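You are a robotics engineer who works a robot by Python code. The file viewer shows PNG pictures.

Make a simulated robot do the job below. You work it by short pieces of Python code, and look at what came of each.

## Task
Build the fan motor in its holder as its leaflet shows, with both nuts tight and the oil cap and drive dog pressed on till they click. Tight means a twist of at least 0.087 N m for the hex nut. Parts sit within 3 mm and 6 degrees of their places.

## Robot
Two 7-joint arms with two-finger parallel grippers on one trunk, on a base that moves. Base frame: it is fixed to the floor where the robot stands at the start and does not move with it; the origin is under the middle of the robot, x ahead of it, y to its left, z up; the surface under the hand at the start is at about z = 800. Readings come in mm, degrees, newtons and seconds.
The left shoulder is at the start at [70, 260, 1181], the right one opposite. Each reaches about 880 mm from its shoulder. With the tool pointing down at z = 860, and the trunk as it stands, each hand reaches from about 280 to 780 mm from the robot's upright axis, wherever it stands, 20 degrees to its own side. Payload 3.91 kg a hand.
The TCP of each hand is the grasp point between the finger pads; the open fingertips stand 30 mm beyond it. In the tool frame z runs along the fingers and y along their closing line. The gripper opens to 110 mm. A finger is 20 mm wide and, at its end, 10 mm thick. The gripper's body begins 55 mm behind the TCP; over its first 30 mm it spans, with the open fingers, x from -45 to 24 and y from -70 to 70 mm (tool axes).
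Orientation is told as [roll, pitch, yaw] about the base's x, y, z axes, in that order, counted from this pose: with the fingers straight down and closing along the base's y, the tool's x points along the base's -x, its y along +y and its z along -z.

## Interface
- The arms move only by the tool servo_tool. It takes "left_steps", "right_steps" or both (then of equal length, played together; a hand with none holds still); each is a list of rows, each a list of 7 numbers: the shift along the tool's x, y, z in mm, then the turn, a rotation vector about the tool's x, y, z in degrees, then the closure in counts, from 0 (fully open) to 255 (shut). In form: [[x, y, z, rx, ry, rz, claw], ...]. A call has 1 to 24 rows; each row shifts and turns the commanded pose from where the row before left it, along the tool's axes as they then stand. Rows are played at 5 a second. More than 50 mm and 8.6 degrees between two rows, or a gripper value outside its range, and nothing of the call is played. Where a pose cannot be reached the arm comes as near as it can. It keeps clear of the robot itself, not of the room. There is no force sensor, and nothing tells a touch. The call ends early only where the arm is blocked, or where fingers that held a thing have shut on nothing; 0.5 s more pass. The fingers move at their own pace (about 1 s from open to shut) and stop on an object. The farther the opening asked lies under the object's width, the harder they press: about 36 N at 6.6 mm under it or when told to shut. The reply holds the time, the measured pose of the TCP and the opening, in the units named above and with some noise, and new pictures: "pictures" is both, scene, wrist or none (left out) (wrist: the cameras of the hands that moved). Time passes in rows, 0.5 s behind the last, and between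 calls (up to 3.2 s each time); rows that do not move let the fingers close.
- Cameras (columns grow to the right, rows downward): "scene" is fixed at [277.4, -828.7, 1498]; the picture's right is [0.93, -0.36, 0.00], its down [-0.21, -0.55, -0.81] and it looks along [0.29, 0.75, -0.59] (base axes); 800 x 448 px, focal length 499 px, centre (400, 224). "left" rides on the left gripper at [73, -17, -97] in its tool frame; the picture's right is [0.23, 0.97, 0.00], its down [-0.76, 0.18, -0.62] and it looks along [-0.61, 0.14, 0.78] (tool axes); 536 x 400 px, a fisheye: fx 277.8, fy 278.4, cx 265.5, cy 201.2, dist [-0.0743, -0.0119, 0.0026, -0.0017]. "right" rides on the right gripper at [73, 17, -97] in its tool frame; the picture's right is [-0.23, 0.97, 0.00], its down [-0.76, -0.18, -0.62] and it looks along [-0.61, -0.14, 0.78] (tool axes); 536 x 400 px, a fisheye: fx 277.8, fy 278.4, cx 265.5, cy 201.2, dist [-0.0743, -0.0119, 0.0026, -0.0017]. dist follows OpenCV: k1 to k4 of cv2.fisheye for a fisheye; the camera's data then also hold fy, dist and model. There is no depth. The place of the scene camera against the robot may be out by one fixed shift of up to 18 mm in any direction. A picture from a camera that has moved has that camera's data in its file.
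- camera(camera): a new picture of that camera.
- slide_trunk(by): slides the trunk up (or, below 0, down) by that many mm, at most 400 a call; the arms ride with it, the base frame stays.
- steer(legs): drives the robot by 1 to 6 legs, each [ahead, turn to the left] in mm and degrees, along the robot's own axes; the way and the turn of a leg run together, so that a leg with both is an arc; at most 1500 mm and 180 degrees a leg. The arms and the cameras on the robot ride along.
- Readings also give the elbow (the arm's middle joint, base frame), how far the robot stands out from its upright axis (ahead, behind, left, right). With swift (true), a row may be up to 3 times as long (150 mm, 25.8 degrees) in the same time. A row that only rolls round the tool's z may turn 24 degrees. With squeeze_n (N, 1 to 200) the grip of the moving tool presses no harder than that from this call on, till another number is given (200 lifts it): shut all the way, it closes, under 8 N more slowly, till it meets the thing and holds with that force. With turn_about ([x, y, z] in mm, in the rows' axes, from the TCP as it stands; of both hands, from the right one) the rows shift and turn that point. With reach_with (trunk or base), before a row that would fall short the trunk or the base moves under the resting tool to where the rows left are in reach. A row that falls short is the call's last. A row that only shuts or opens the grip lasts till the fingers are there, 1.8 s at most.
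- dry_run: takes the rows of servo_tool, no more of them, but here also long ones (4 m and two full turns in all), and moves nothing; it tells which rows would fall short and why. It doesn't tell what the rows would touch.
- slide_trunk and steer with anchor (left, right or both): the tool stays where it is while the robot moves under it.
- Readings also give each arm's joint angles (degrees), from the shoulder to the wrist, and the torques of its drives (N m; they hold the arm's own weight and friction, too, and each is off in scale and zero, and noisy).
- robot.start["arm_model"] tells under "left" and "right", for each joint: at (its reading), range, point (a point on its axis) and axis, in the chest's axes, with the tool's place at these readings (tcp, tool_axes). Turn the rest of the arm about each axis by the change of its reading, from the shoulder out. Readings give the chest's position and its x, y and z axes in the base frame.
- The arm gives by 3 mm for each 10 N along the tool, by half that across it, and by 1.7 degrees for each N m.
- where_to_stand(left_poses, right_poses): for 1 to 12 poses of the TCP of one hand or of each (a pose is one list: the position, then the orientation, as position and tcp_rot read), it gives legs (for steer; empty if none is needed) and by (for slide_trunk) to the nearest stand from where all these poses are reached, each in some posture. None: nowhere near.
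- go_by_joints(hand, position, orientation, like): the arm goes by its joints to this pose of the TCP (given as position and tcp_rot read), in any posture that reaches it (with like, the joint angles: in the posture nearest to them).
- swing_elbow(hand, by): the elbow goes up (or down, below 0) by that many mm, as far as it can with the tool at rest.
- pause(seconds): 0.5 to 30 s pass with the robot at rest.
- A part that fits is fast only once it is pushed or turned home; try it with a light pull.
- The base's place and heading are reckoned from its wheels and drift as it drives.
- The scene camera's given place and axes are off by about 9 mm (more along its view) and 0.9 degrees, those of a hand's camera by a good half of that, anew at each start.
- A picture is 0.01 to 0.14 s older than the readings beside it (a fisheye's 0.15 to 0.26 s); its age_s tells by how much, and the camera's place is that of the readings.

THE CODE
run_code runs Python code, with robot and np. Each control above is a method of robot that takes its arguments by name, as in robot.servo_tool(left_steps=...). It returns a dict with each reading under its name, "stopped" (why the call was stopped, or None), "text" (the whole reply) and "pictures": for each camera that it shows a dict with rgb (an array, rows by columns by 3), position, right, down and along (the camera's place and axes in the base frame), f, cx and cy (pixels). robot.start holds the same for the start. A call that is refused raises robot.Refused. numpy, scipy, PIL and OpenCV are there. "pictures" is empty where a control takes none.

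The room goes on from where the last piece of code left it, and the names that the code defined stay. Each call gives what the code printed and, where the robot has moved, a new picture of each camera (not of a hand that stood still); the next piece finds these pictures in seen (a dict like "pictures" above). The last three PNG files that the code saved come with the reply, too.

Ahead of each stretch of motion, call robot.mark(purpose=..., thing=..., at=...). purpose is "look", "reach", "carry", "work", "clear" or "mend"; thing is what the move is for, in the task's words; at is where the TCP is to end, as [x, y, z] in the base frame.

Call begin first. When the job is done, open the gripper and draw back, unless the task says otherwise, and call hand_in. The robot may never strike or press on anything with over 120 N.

Request:
begin()

```text
The code runs in /workdir/runs/start0.
clock: 0.0
left_position: [362.1, 134.2, 1147.0]
left_tcp_rot: [0.0, -0.1, 0.0]
left_opening: 110.3
left_joint angles: [126.3, 23.2, -83.2, 128.8, -83.6, 39.0, -160.1]
left_joint torques: [16.64, -0.74, 4.84, -6.32, -0.19, 0.12, 0.02]
left_elbow: [358.5, 381.4, 1395.9]
right_position: [352.1, -159.2, 1163.0]
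right_tcp_rot: [0.2, 0.0, 0.0]
right_opening: 110.0
right_joint angles: [129.6, 27.5, -82.8, 131.1, -83.6, 42.8, -161.5]
right_joint torques: [13.93, -1.46, 6.38, -3.42, 0.09, 0.07, -0.08]
right_elbow: [337.6, -406.0, 1406.8]
trunk travel left (down, up): [-691.0, 249.0]
robot x, y, heading: [-1.2, -0.3, -0.2]
stands out: [437.0, 284.0, 446.0, 472.0]
chest position: [0.9, -1.2, 1181.9]
chest axes: [[1.0, 0.0, -0.0001], [0.0, 1.0, 0.0], [0.0001, 0.0, 1.0]]
at 0 s; pictures: scene, right, left
```

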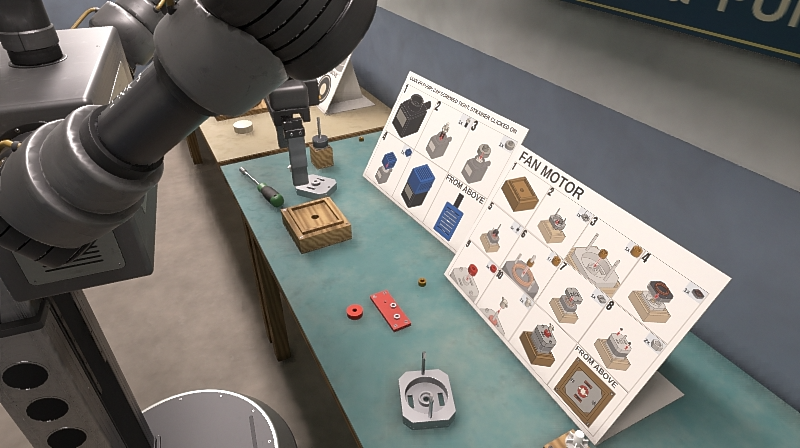

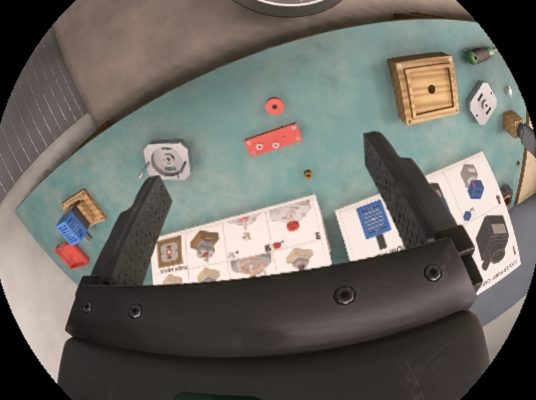

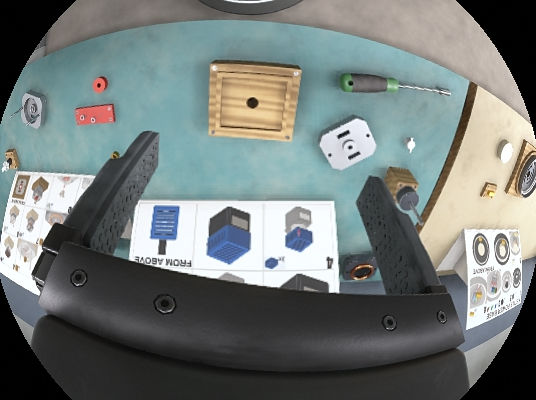

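```python
from PIL import Image
import cv2
print(robot.start.keys())
for k,v in robot.start['pictures'].items():
    print(k,{a:(b if a!='rgb' else b.shape) for a,b in v.items()})
print(robot.start['arm_model'])
def crop(p,box,s,name):
    im=Image.fromarray(np.asarray(p['rgb']).astype(np.uint8)).crop(box)
    im=im.resize((im.width*s,im.height*s),Image.LANCZOS); im.save(name)
P0=robot.start['pictures']
crop(P0['scene'],(430,130,740,448),4,'a.png')
crop(P0['scene'],(220,100,460,448),4,'b.png')
```

```text
dict_keys(['stopped', 'text', 'clock', 'left_position', 'left_tcp_rot', 'left_opening', 'left_joint angles', 'left_joint torques', 'left_elbow', 'right_position', 'right_tcp_rot', 'right_opening', 'right_joint angles', 'right_joint torques', 'right_elbow', 'trunk travel left (down, up)', 'robot x, y, heading', 'stands out', 'chest position', 'chest axes', 'pictures', 'arm_model'])
scene {'position': array([ 277.4, -828.7, 1498. ]), 'right': array([ 0.933 , -0.3598,  0.    ]), 'down': array([-0.2115, -0.5483, -0.8091]), 'along': array([ 0.2912,  0.7549, -0.5876]), 'f': 499.3, 'cx': 400.0, 'cy': 224.0, 'age_s': 0.033, 'rgb': (448, 800, 3)}
right {'position': array([ 280.3, -141.2, 1259.7]), 'right': array([0.2265, 0.974 , 0.0026]), 'down': array([ 0.7612, -0.1787,  0.6234]), 'along': array([ 0.6077, -0.1393, -0.7819]), 'f': 277.8, 'cx': 265.5, 'cy': 201.2, 'fy': 278.4, 'dist': array([-0.0743, -0.0119,  0.0026, -0.0017]), 'model': 'fisheye', 'age_s': 0.191, 'rgb': (400, 536, 3)}
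left {'position': array([ 289.8,  117.2, 1244.7]), 'right': array([-2.274e-01,  9.738e-01,  6.000e-04]), 'down': array([0.7619, 0.1775, 0.6229]), 'along': array([ 0.6065,  0.1422, -0.7823]), 'f': 277.8, 'cx': 265.5, 'cy': 201.2, 'fy': 278.4, 'dist': array([-0.0743, -0.0119,  0.0026, -0.0017]), 'model': 'fisheye', 'age_s': 0.207, 'rgb': (400, 536, 3)}
{'left': {'at': [126.33, 23.17, -83.16, 128.75, -83.65, 39.04, -160.08], 'range': [[-66.0, 170.0], [-23.0, 147.0], [-147.0, 147.0], [2.0, 144.0], [-84.0, 84.0], [-115.0, 115.0], [-172.0, 172.0]], 'point': [[69.8, 187.8, 0.1], [69.8, 260.2, 0.1], [153.9, 304.8, 61.9], [357.6, 380.8, 216.4], [316.8, 150.2, 216.0], [362.8, 133.5, 155.8], [362.8, 133.5, 100.8]], 'axis': [[0.0, -1.0, 0.0], [-0.5926, 0.0, 0.8055], [-0.7405, -0.3935, -0.5448], [0.6261, -0.1095, -0.772], [-0.7303, 0.2645, -0.6299], [0.3408, 0.9401, -0.0003], [0.0, 0.0003, 1.0]], 'slides': [False, False, False, False, False, False, False], 'tcp': [362.7, 133.5, -34.2], 'tool_axes': [[-1.0, 0.0001, 0.0], [0.0001, 1.0, -0.0003], [0.0, -0.0003, -1.0]]}, 'right': {'at': [129.56, 27.47, -82.84, 131.12, -83.65, 42.81, -161.51], 'range': [[-66.0, 170.0], [-23.0, 147.0], [-147.0, 147.0], [2.0, 144.0], [-84.0, 84.0], [-115.0, 115.0], [-172.0, 172.0]], 'point': [[69.8, -187.8, 0.1], [69.8, -260.1, 0.1], [147.5, -312.5, 64.3], [337.1, -407.4, 226.0], [302.1, -175.9, 228.6], [352.1, -159.1, 171.8], [352.1, -159.0, 116.8]], 'axis': [[0.0, -1.0, 0.0], [0.637, 0.0, -0.7708], [0.6839, -0.4613, 0.5652], [-0.6764, -0.1106, 0.7282], [0.695, 0.2314, 0.6808], [-0.3172, 0.9484, 0.0014], [0.001, 0.0018, -1.0]], 'slides': [False, False, False, False, False, False, False], 'tcp': [352.3, -158.7, -18.2], 'tool_axes': [[-1.0, -0.0001, -0.001], [-0.0001, 1.0, 0.0018], [0.001, 0.0018, -1.0]]}}
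at 0 s; pictures: a.png, b.png
```

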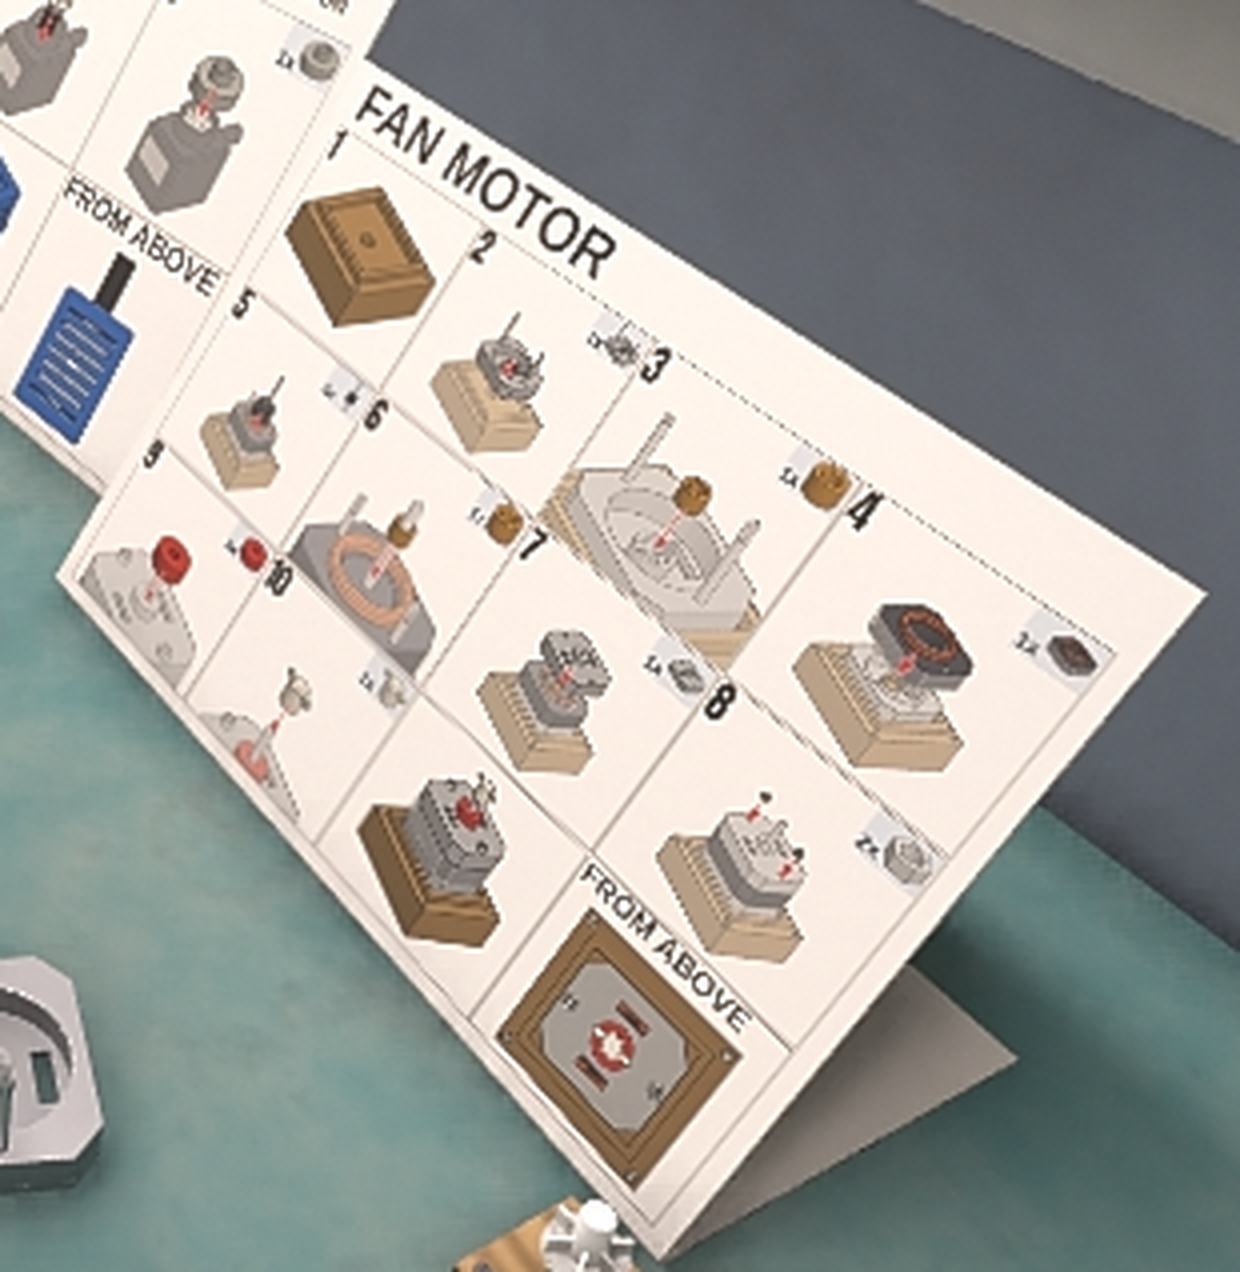

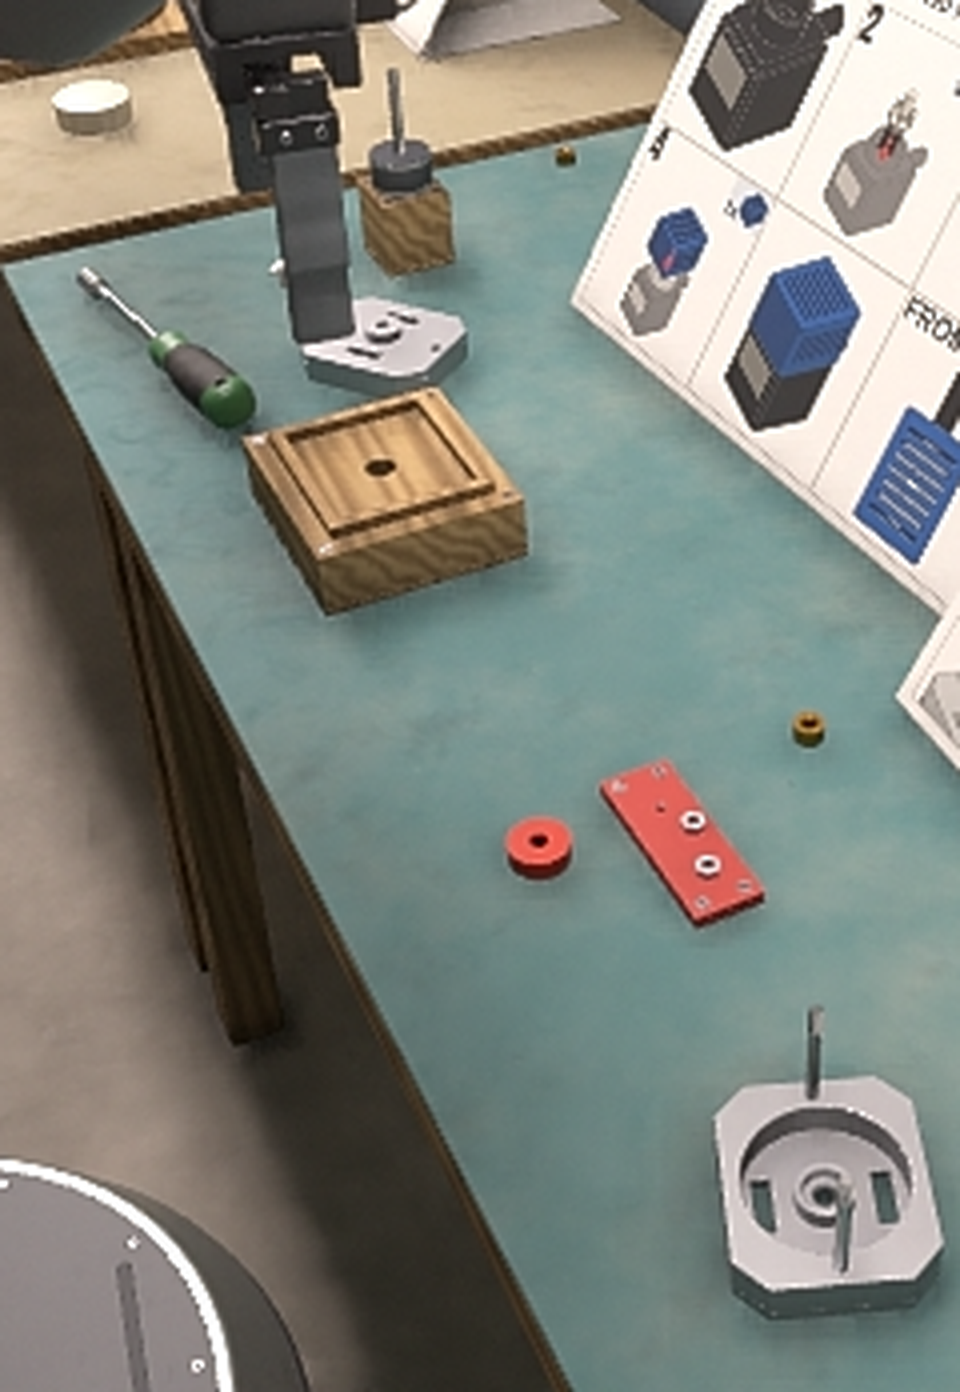

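```python
def getpic(cam,n=1):
    acc=None
    for i in range(n):
        r=robot.camera(camera=cam); p=dict(r['pictures'][cam])
        a=np.asarray(p['rgb']).astype(np.float32)
        acc=a if acc is None else acc+a
    p['rgb']=np.clip(acc/n+0.5,0,255).astype(np.uint8)
    return p,r
S0,r=getpic('scene',8); print(r['text'])
L0,r=getpic('left',8)
R0,r=getpic('right',8); print(r['text'])
crop(L0,(180,30,536,320),4,'a.png')
crop(R0,(30,70,360,300),4,'b.png')
crop(S0,(440,190,660,400),6,'c.png')
```

```text
taken
taken
at 0 s; pictures: a.png, b.png, c.png
```

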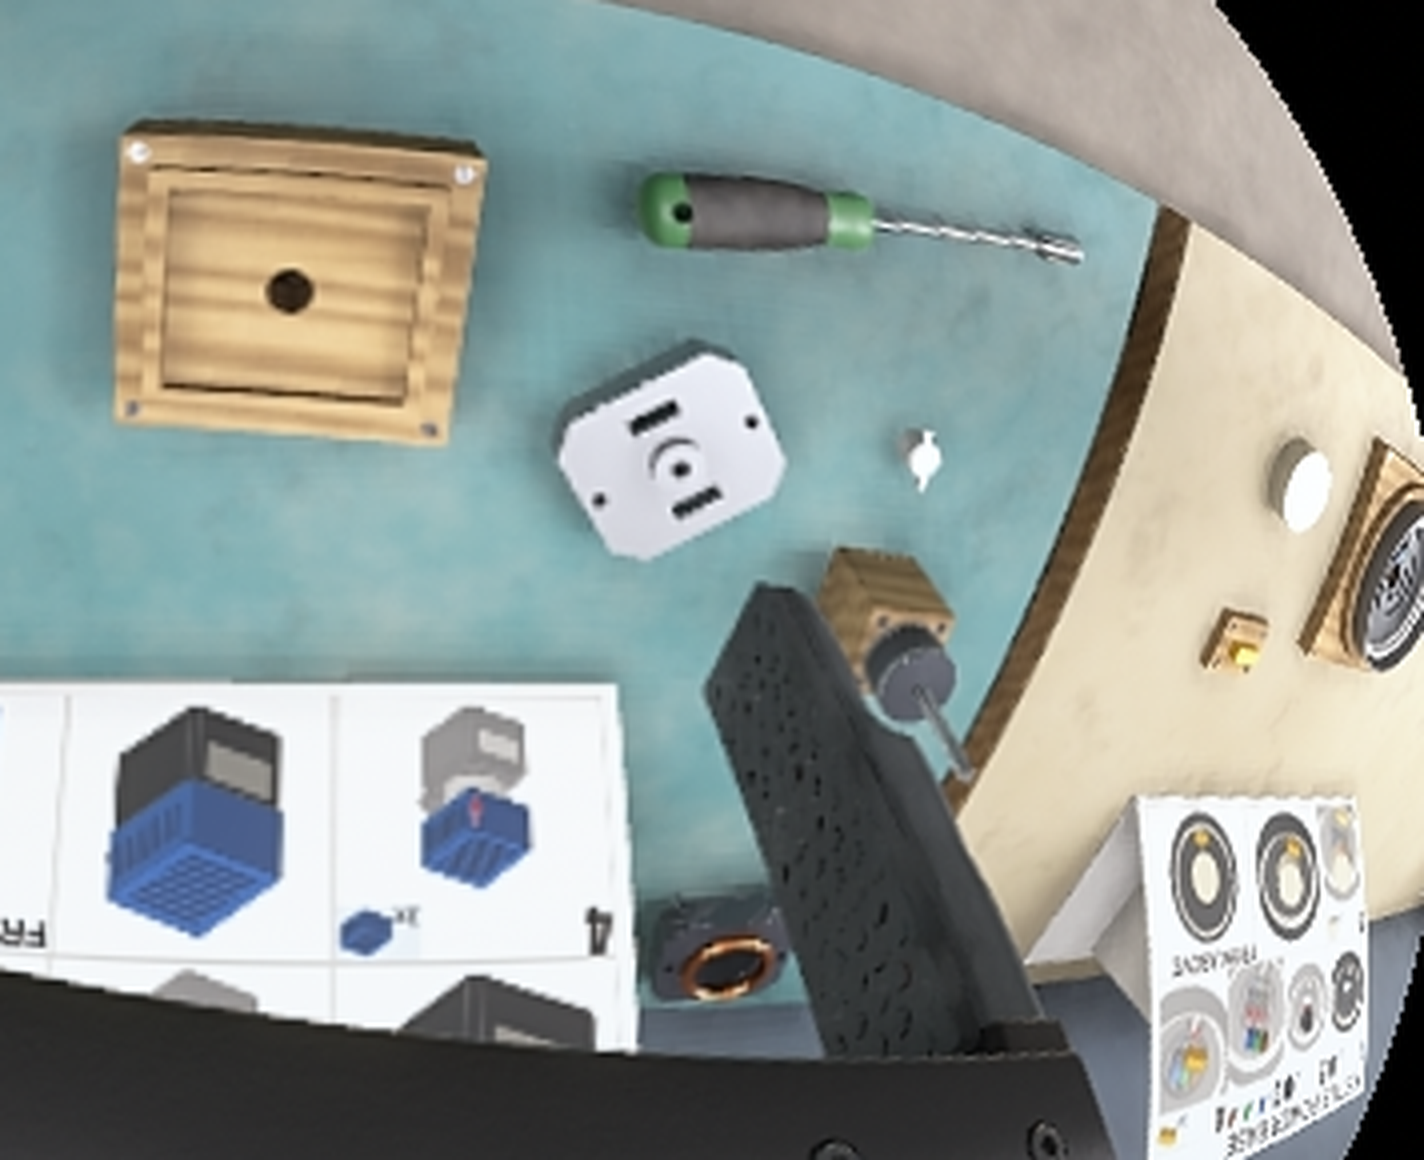

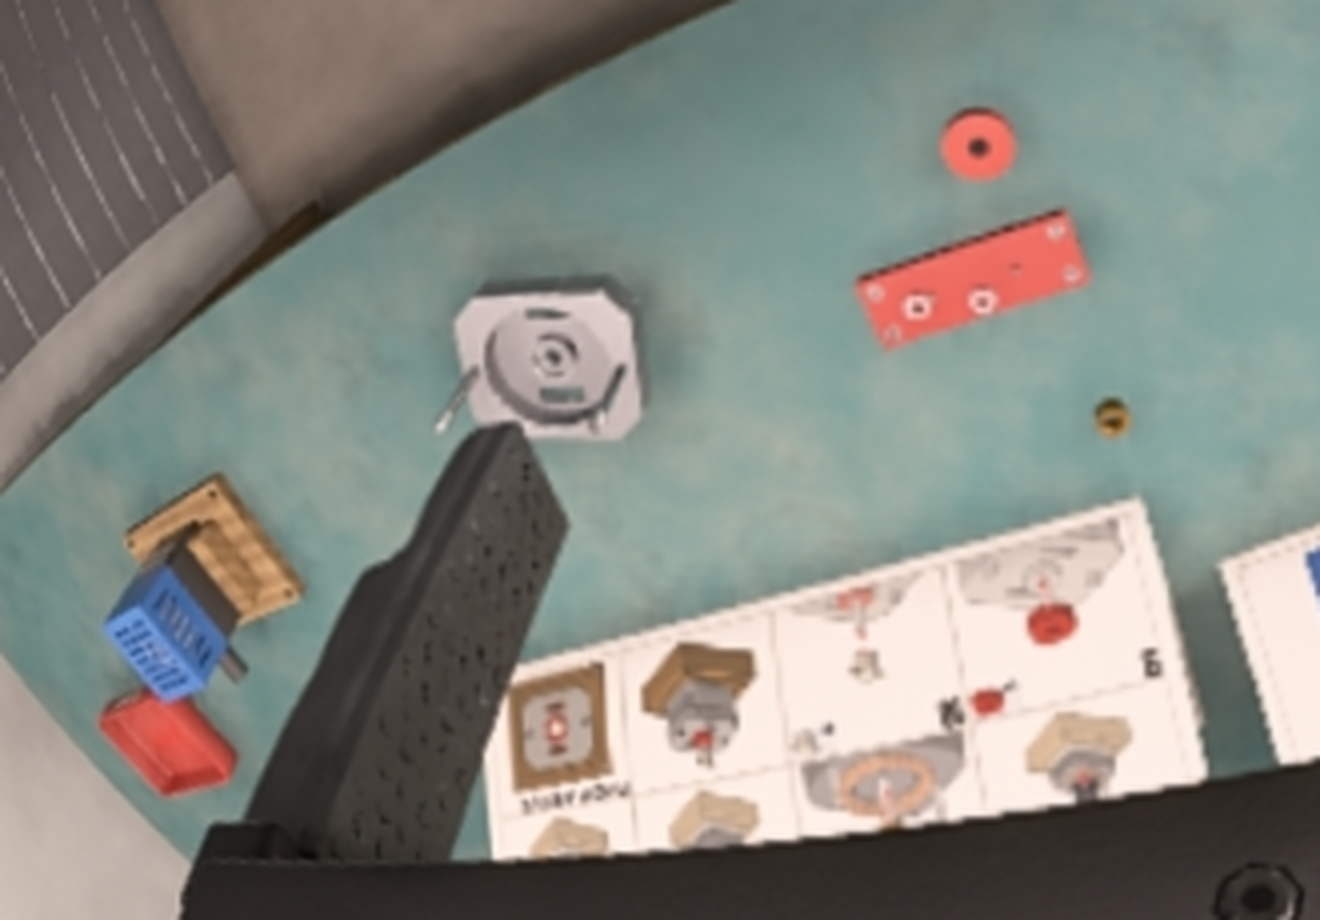

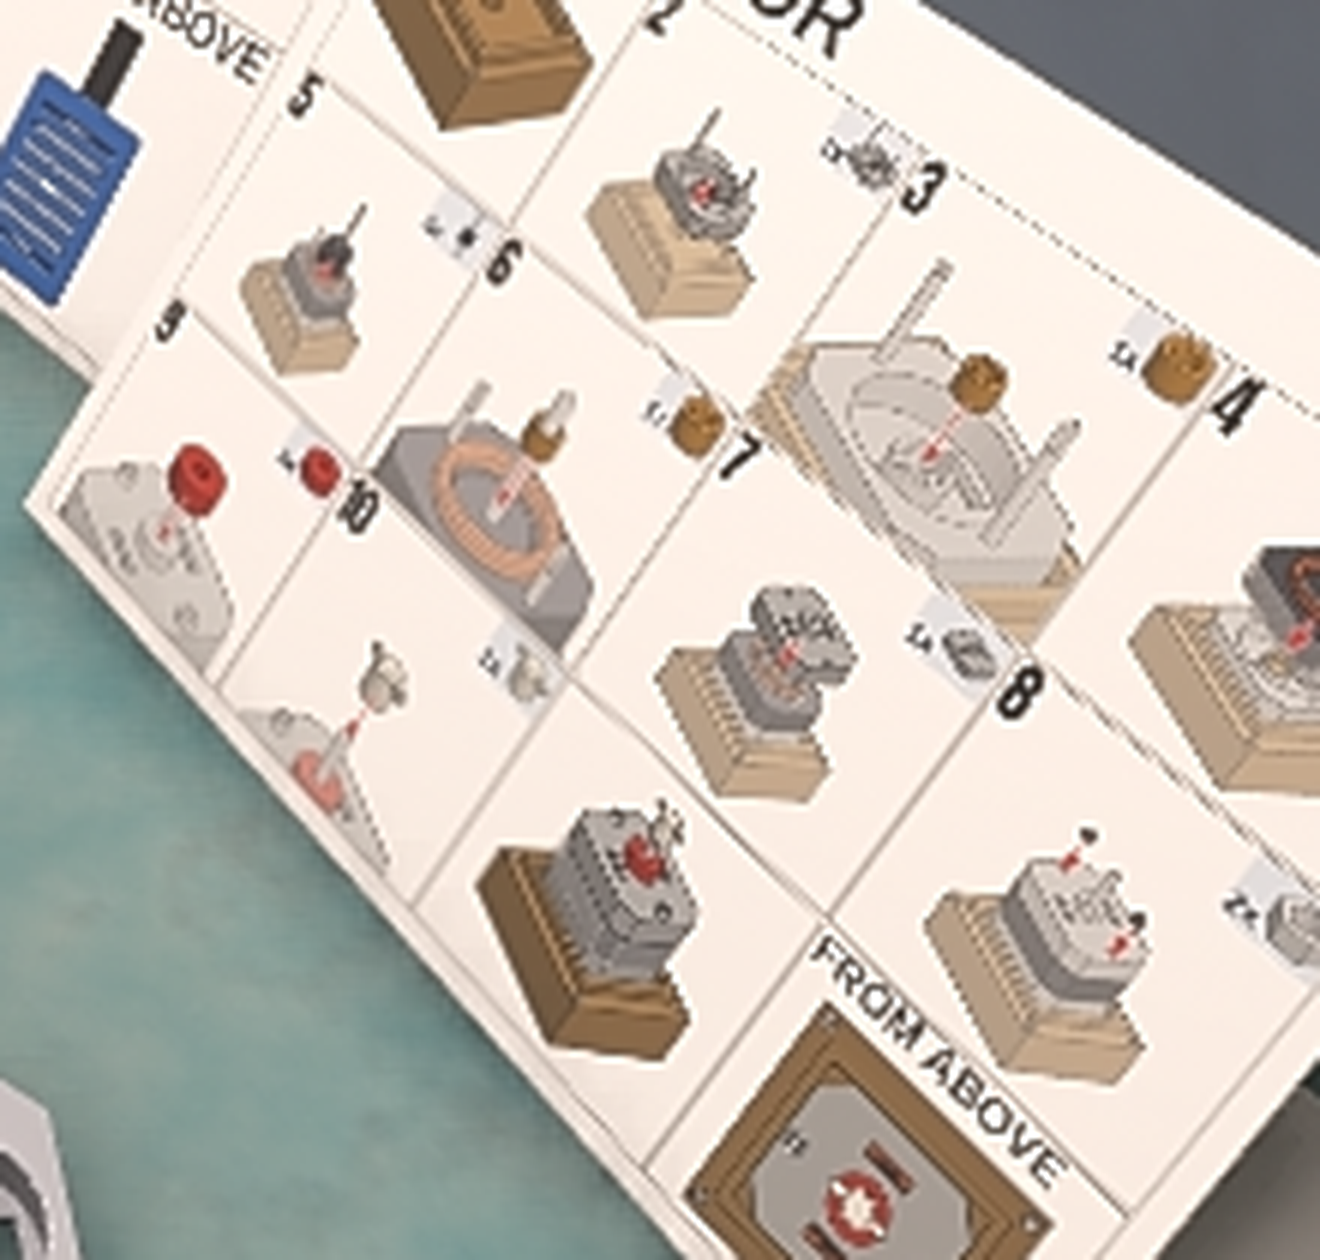

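```python
from scipy.spatial.transform import Rotation as Rot
from scipy.optimize import least_squares
from PIL import ImageDraw
np.set_printoptions(precision=2,suppress=True,linewidth=150)
def camR(p): return np.array([p['right'],p['down'],p['along']],float).T
def proj(p,X):
    X=np.asarray(X,float); c=(X-np.asarray(p['position']))@camR(p)
    if p.get('model')=='fisheye':
        r=np.hypot(c[...,0],c[...,1]); th=np.arctan2(r,c[...,2]); k=p['dist']
        td=th*(1+k[0]*th**2+k[1]*th**4+k[2]*th**6+k[3]*th**8)
        s=td/np.maximum(r,1e-9)
        return np.stack([p['cx']+p['f']*c[...,0]*s,p['cy']+p['fy']*c[...,1]*s],-1)
    return np.stack([p['cx']+p['f']*c[...,0]/c[...,2],p['cy']+p['f']*c[...,1]/c[...,2]],-1)
def ray(p,uv):
    uv=np.asarray(uv,float)
    if p.get('model')=='fisheye':
        x=(uv[...,0]-p['cx'])/p['f']; y=(uv[...,1]-p['cy'])/p['fy']; td=np.hypot(x,y); th=td.copy(); k=p['dist']
        for i in range(20):
            f=th*(1+k[0]*th**2+k[1]*th**4+k[2]*th**6+k[3]*th**8)-td
            df=1+3*k[0]*th**2+5*k[1]*th**4+7*k[2]*th**6+9*k[3]*th**8
            th=th-f/df
        s=np.sin(th)/np.maximum(td,1e-9)
        c=np.stack([x*s,y*s,np.cos(th)],-1)
    else:
        c=np.stack([(uv[...,0]-p['cx'])/p['f'],(uv[...,1]-p['cy'])/p['f'],np.ones(uv.shape[:-1])],-1)
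    d=c@camR(p).T
    return d/np.linalg.norm(d,axis=-1,keepdims=True)
def onz(p,uv,z):
    d=ray(p,uv); o=np.asarray(p['position'],float)
    return o+d*((z-o[2])/d[...,2])[...,None]
def tri(obs):
    A=np.zeros((3,3)); b=np.zeros(3)
    for p,uv in obs:
        d=ray(p,uv); M=np.eye(3)-np.outer(d,d); A+=M; b+=M@np.asarray(p['position'])
    X=np.linalg.solve(A,b)
    return X,[np.round(proj(p,X)-uv,1) for p,uv in obs]
def ortho(p,xr,yr,z,s,name=None,grid=50):
    # picture: up = +x, left = +y
    xs=np.arange(xr[1],xr[0],-1/s); ys=np.arange(yr[1],yr[0],-1/s)
    XX,YY=np.meshgrid(xs,ys,indexing='ij')
    uv=proj(p,np.stack([XX,YY,np.full_like(XX,z)],-1)).astype(np.float32)
    im=cv2.remap(np.asarray(p['rgb']).astype(np.uint8),uv[...,0],uv[...,1],cv2.INTER_CUBIC)
    im=Image.fromarray(im); d=ImageDraw.Draw(im,'RGBA')
    if grid:
        for x in np.arange(np.ceil(xr[0]/grid)*grid,xr[1],grid):
            d.line([(0,(xr[1]-x)*s),(im.width,(xr[1]-x)*s)],fill=(255,255,0,70)); d.text((2,(xr[1]-x)*s),'%d'%x,fill=(255,255,0,255))
        for y in np.arange(np.ceil(yr[0]/grid)*grid,yr[1],grid):
            d.line([((yr[1]-y)*s,0),((yr[1]-y)*s,im.height)],fill=(255,255,0,70)); d.text(((yr[1]-y)*s+2,2),'%d'%y,fill=(255,255,0,255))
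    if name: im.save(name)
    return im
ortho(L0,(250,1150),(-300,800),800,1.3,'a.png')
ortho(R0,(250,900),(-700,500),800,1.2,'b.png')
ortho(S0,(250,1150),(-600,700),800,1.1,'c.png')
print('holder hole',tri([(S0,(315,216.6)),(L0,(252.2,102.5)),(R0,(431.5,89))]))
print('cap',tri([(S0,(354.4,309.8)),(L0,(99,85)),(R0,(274.3,106.4))]))
print('cap',tri([(L0,(99,85)),(R0,(274.3,106.4))]))
print('bush',tri([(S0,(421.8,280.4)),(R0,(307.5,174.6))]))
print('rotor tip',tri([(S0,(317.6,117)),(L0,(421,223))]))
```

```text
holder hole (array([429.76, 130.71, 829.94]), [array([-2.3, -0.2]), array([1.2, 2.7]), array([-2.2,  0.4])])
cap (array([ 436.34, -164.3 ,  803.45]), [array([-1.8, -0.1]), array([1.1, 1.4]), array([-2. ,  0.7])])
cap (array([ 431.01, -160.16,  814.65]), [array([-0.1,  0.5]), array([-0.1, -0.6])])
bush (array([ 596.5 , -125.96,  792.91]), [array([-0.2,  0.2]), array([0.1, 0.3])])
rotor tip (array([532.05, 478.19, 915.42]), [array([-0.4,  0.6]), array([0. , 1.1])])
at 0 s; pictures: a.png, b.png, c.png
```

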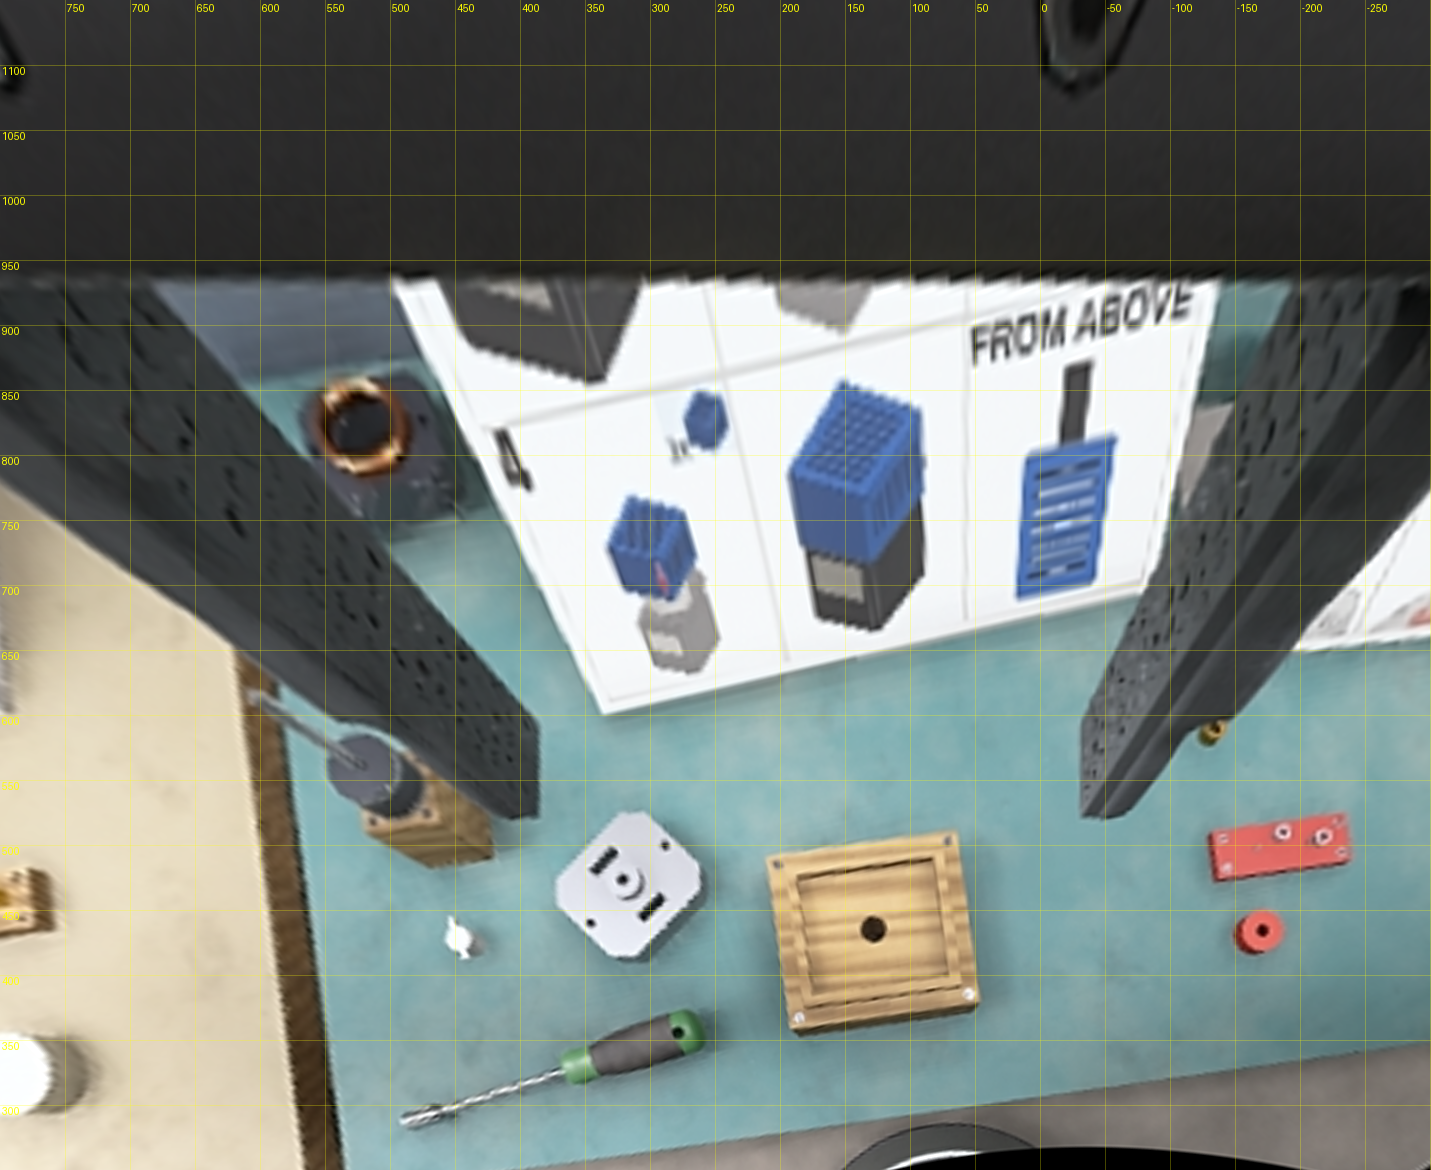

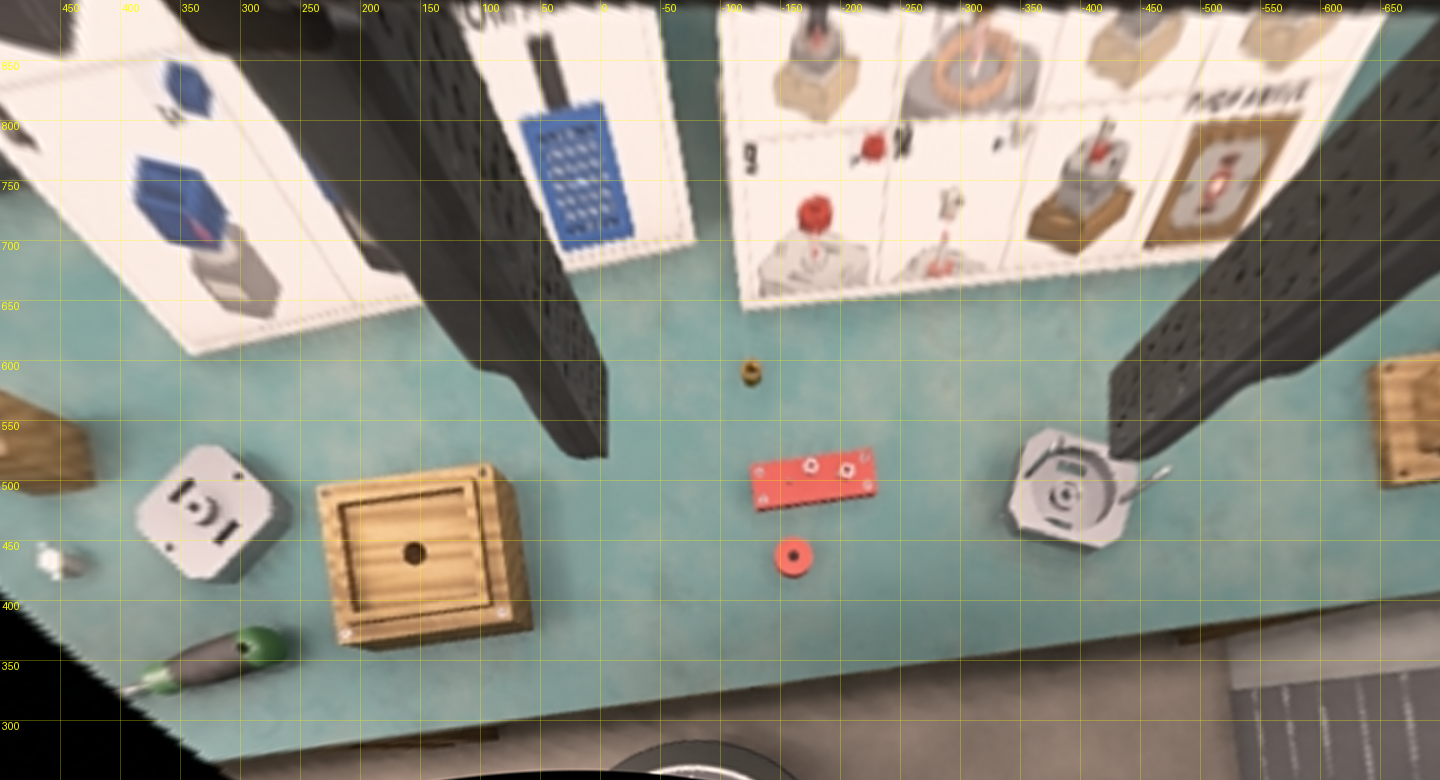

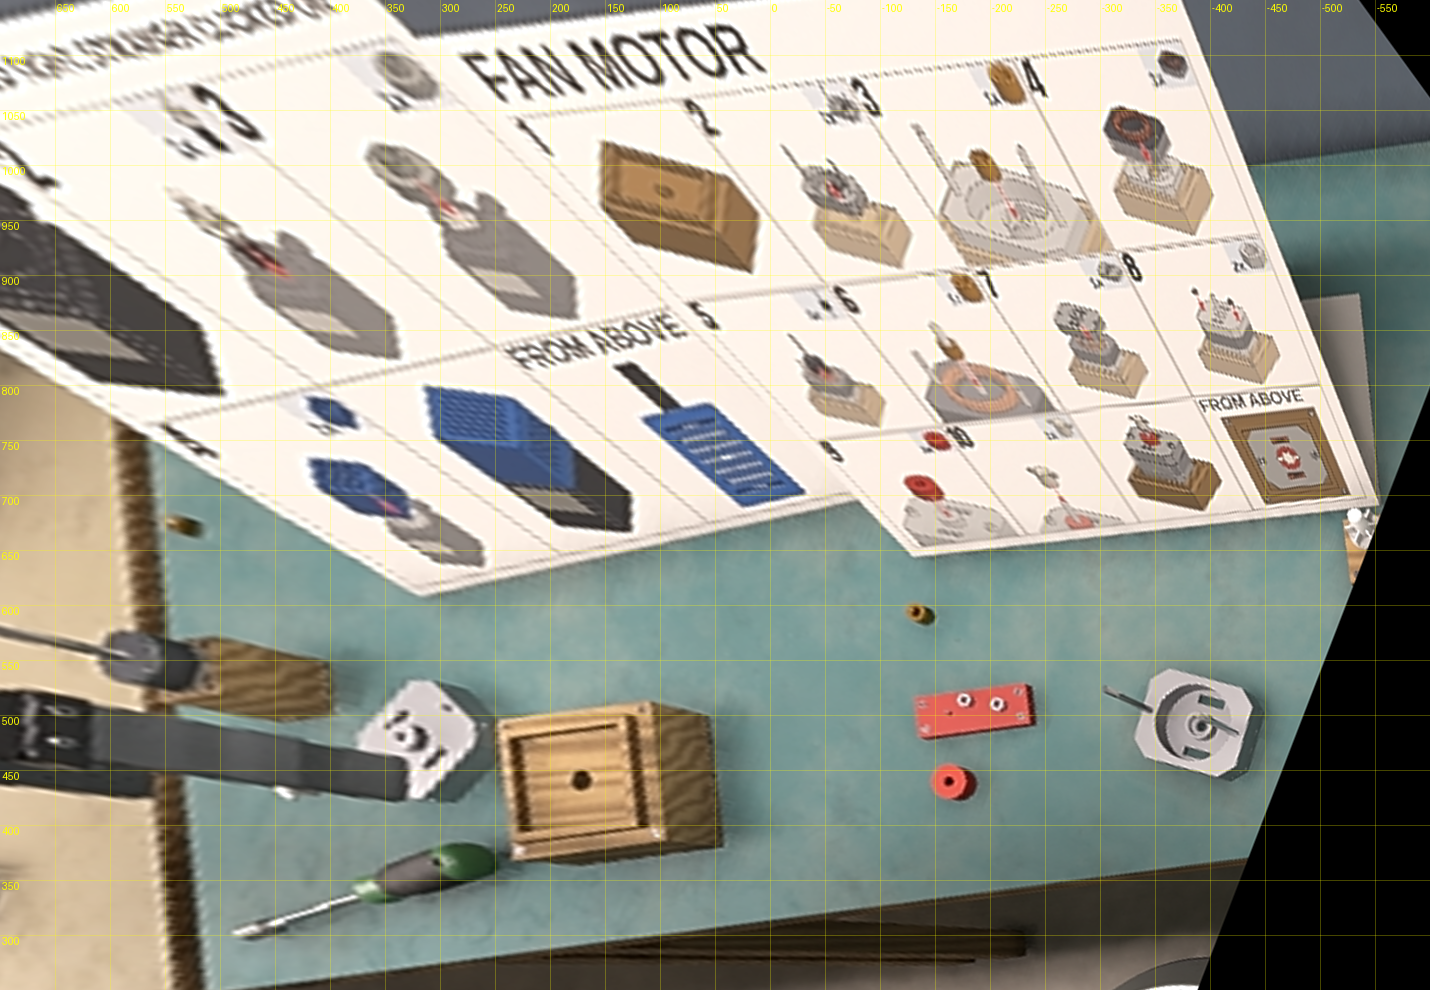

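```python
for i in range(5):
    r=robot.camera(camera='left'); p=r['pictures']['left']; print(p['position'],np.array(p['along'])*100,np.array(p['right'])*100)
print(r.keys())
LP=[[790,495,850,0,0,0],[790,495,930,0,0,0],[665,530,835,0,0,0],[510,455,900,0,0,0],[425,128,900,0,0,8],[425,128,1050,0,0,8],[462,310,840,0,0,-45],[425,440,835,0,0,0]]
RP=[[490,-385,840,0,0,-10],[588,-127,835,0,0,0],[425,128,880,0,0,8],[425,128,1000,0,0,8],[431,-161,835,0,0,0]]
print(robot.where_to_stand(left_poses=LP,right_poses=RP))
crop(L0,(110,110,190,190),10,'a.png')
crop(L0,(340,160,420,240),10,'b.png')
crop(S0,(0,0,400,448),3,'c.png')
```

```text
[ 289.8  117.2 1244.7] [ 60.65  14.22 -78.23] [-22.74  97.38   0.06]
[ 289.8  117.2 1244.7] [ 60.65  14.22 -78.23] [-22.74  97.38   0.06]
[ 289.8  117.2 1244.7] [ 60.65  14.22 -78.23] [-22.74  97.38   0.06]
[ 289.8  117.2 1244.7] [ 60.65  14.22 -78.23] [-22.74  97.38   0.06]
[ 289.8  117.2 1244.7] [ 60.65  14.22 -78.23] [-22.74  97.38   0.06]
dict_keys(['stopped', 'text', 'taken', 'pictures'])
{'stopped': None, 'text': 'legs: [[0.0, 45.0], [212.1, 0.0], [0.0, -60.0]]\nby: 100.0', 'legs': [[0.0, 45.0], [212.1, 0.0], [0.0, -60.0]], 'by': 100.0, 'pictures': {}}
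at 0 s; pictures: scene, a.png, b.png, c.png
```

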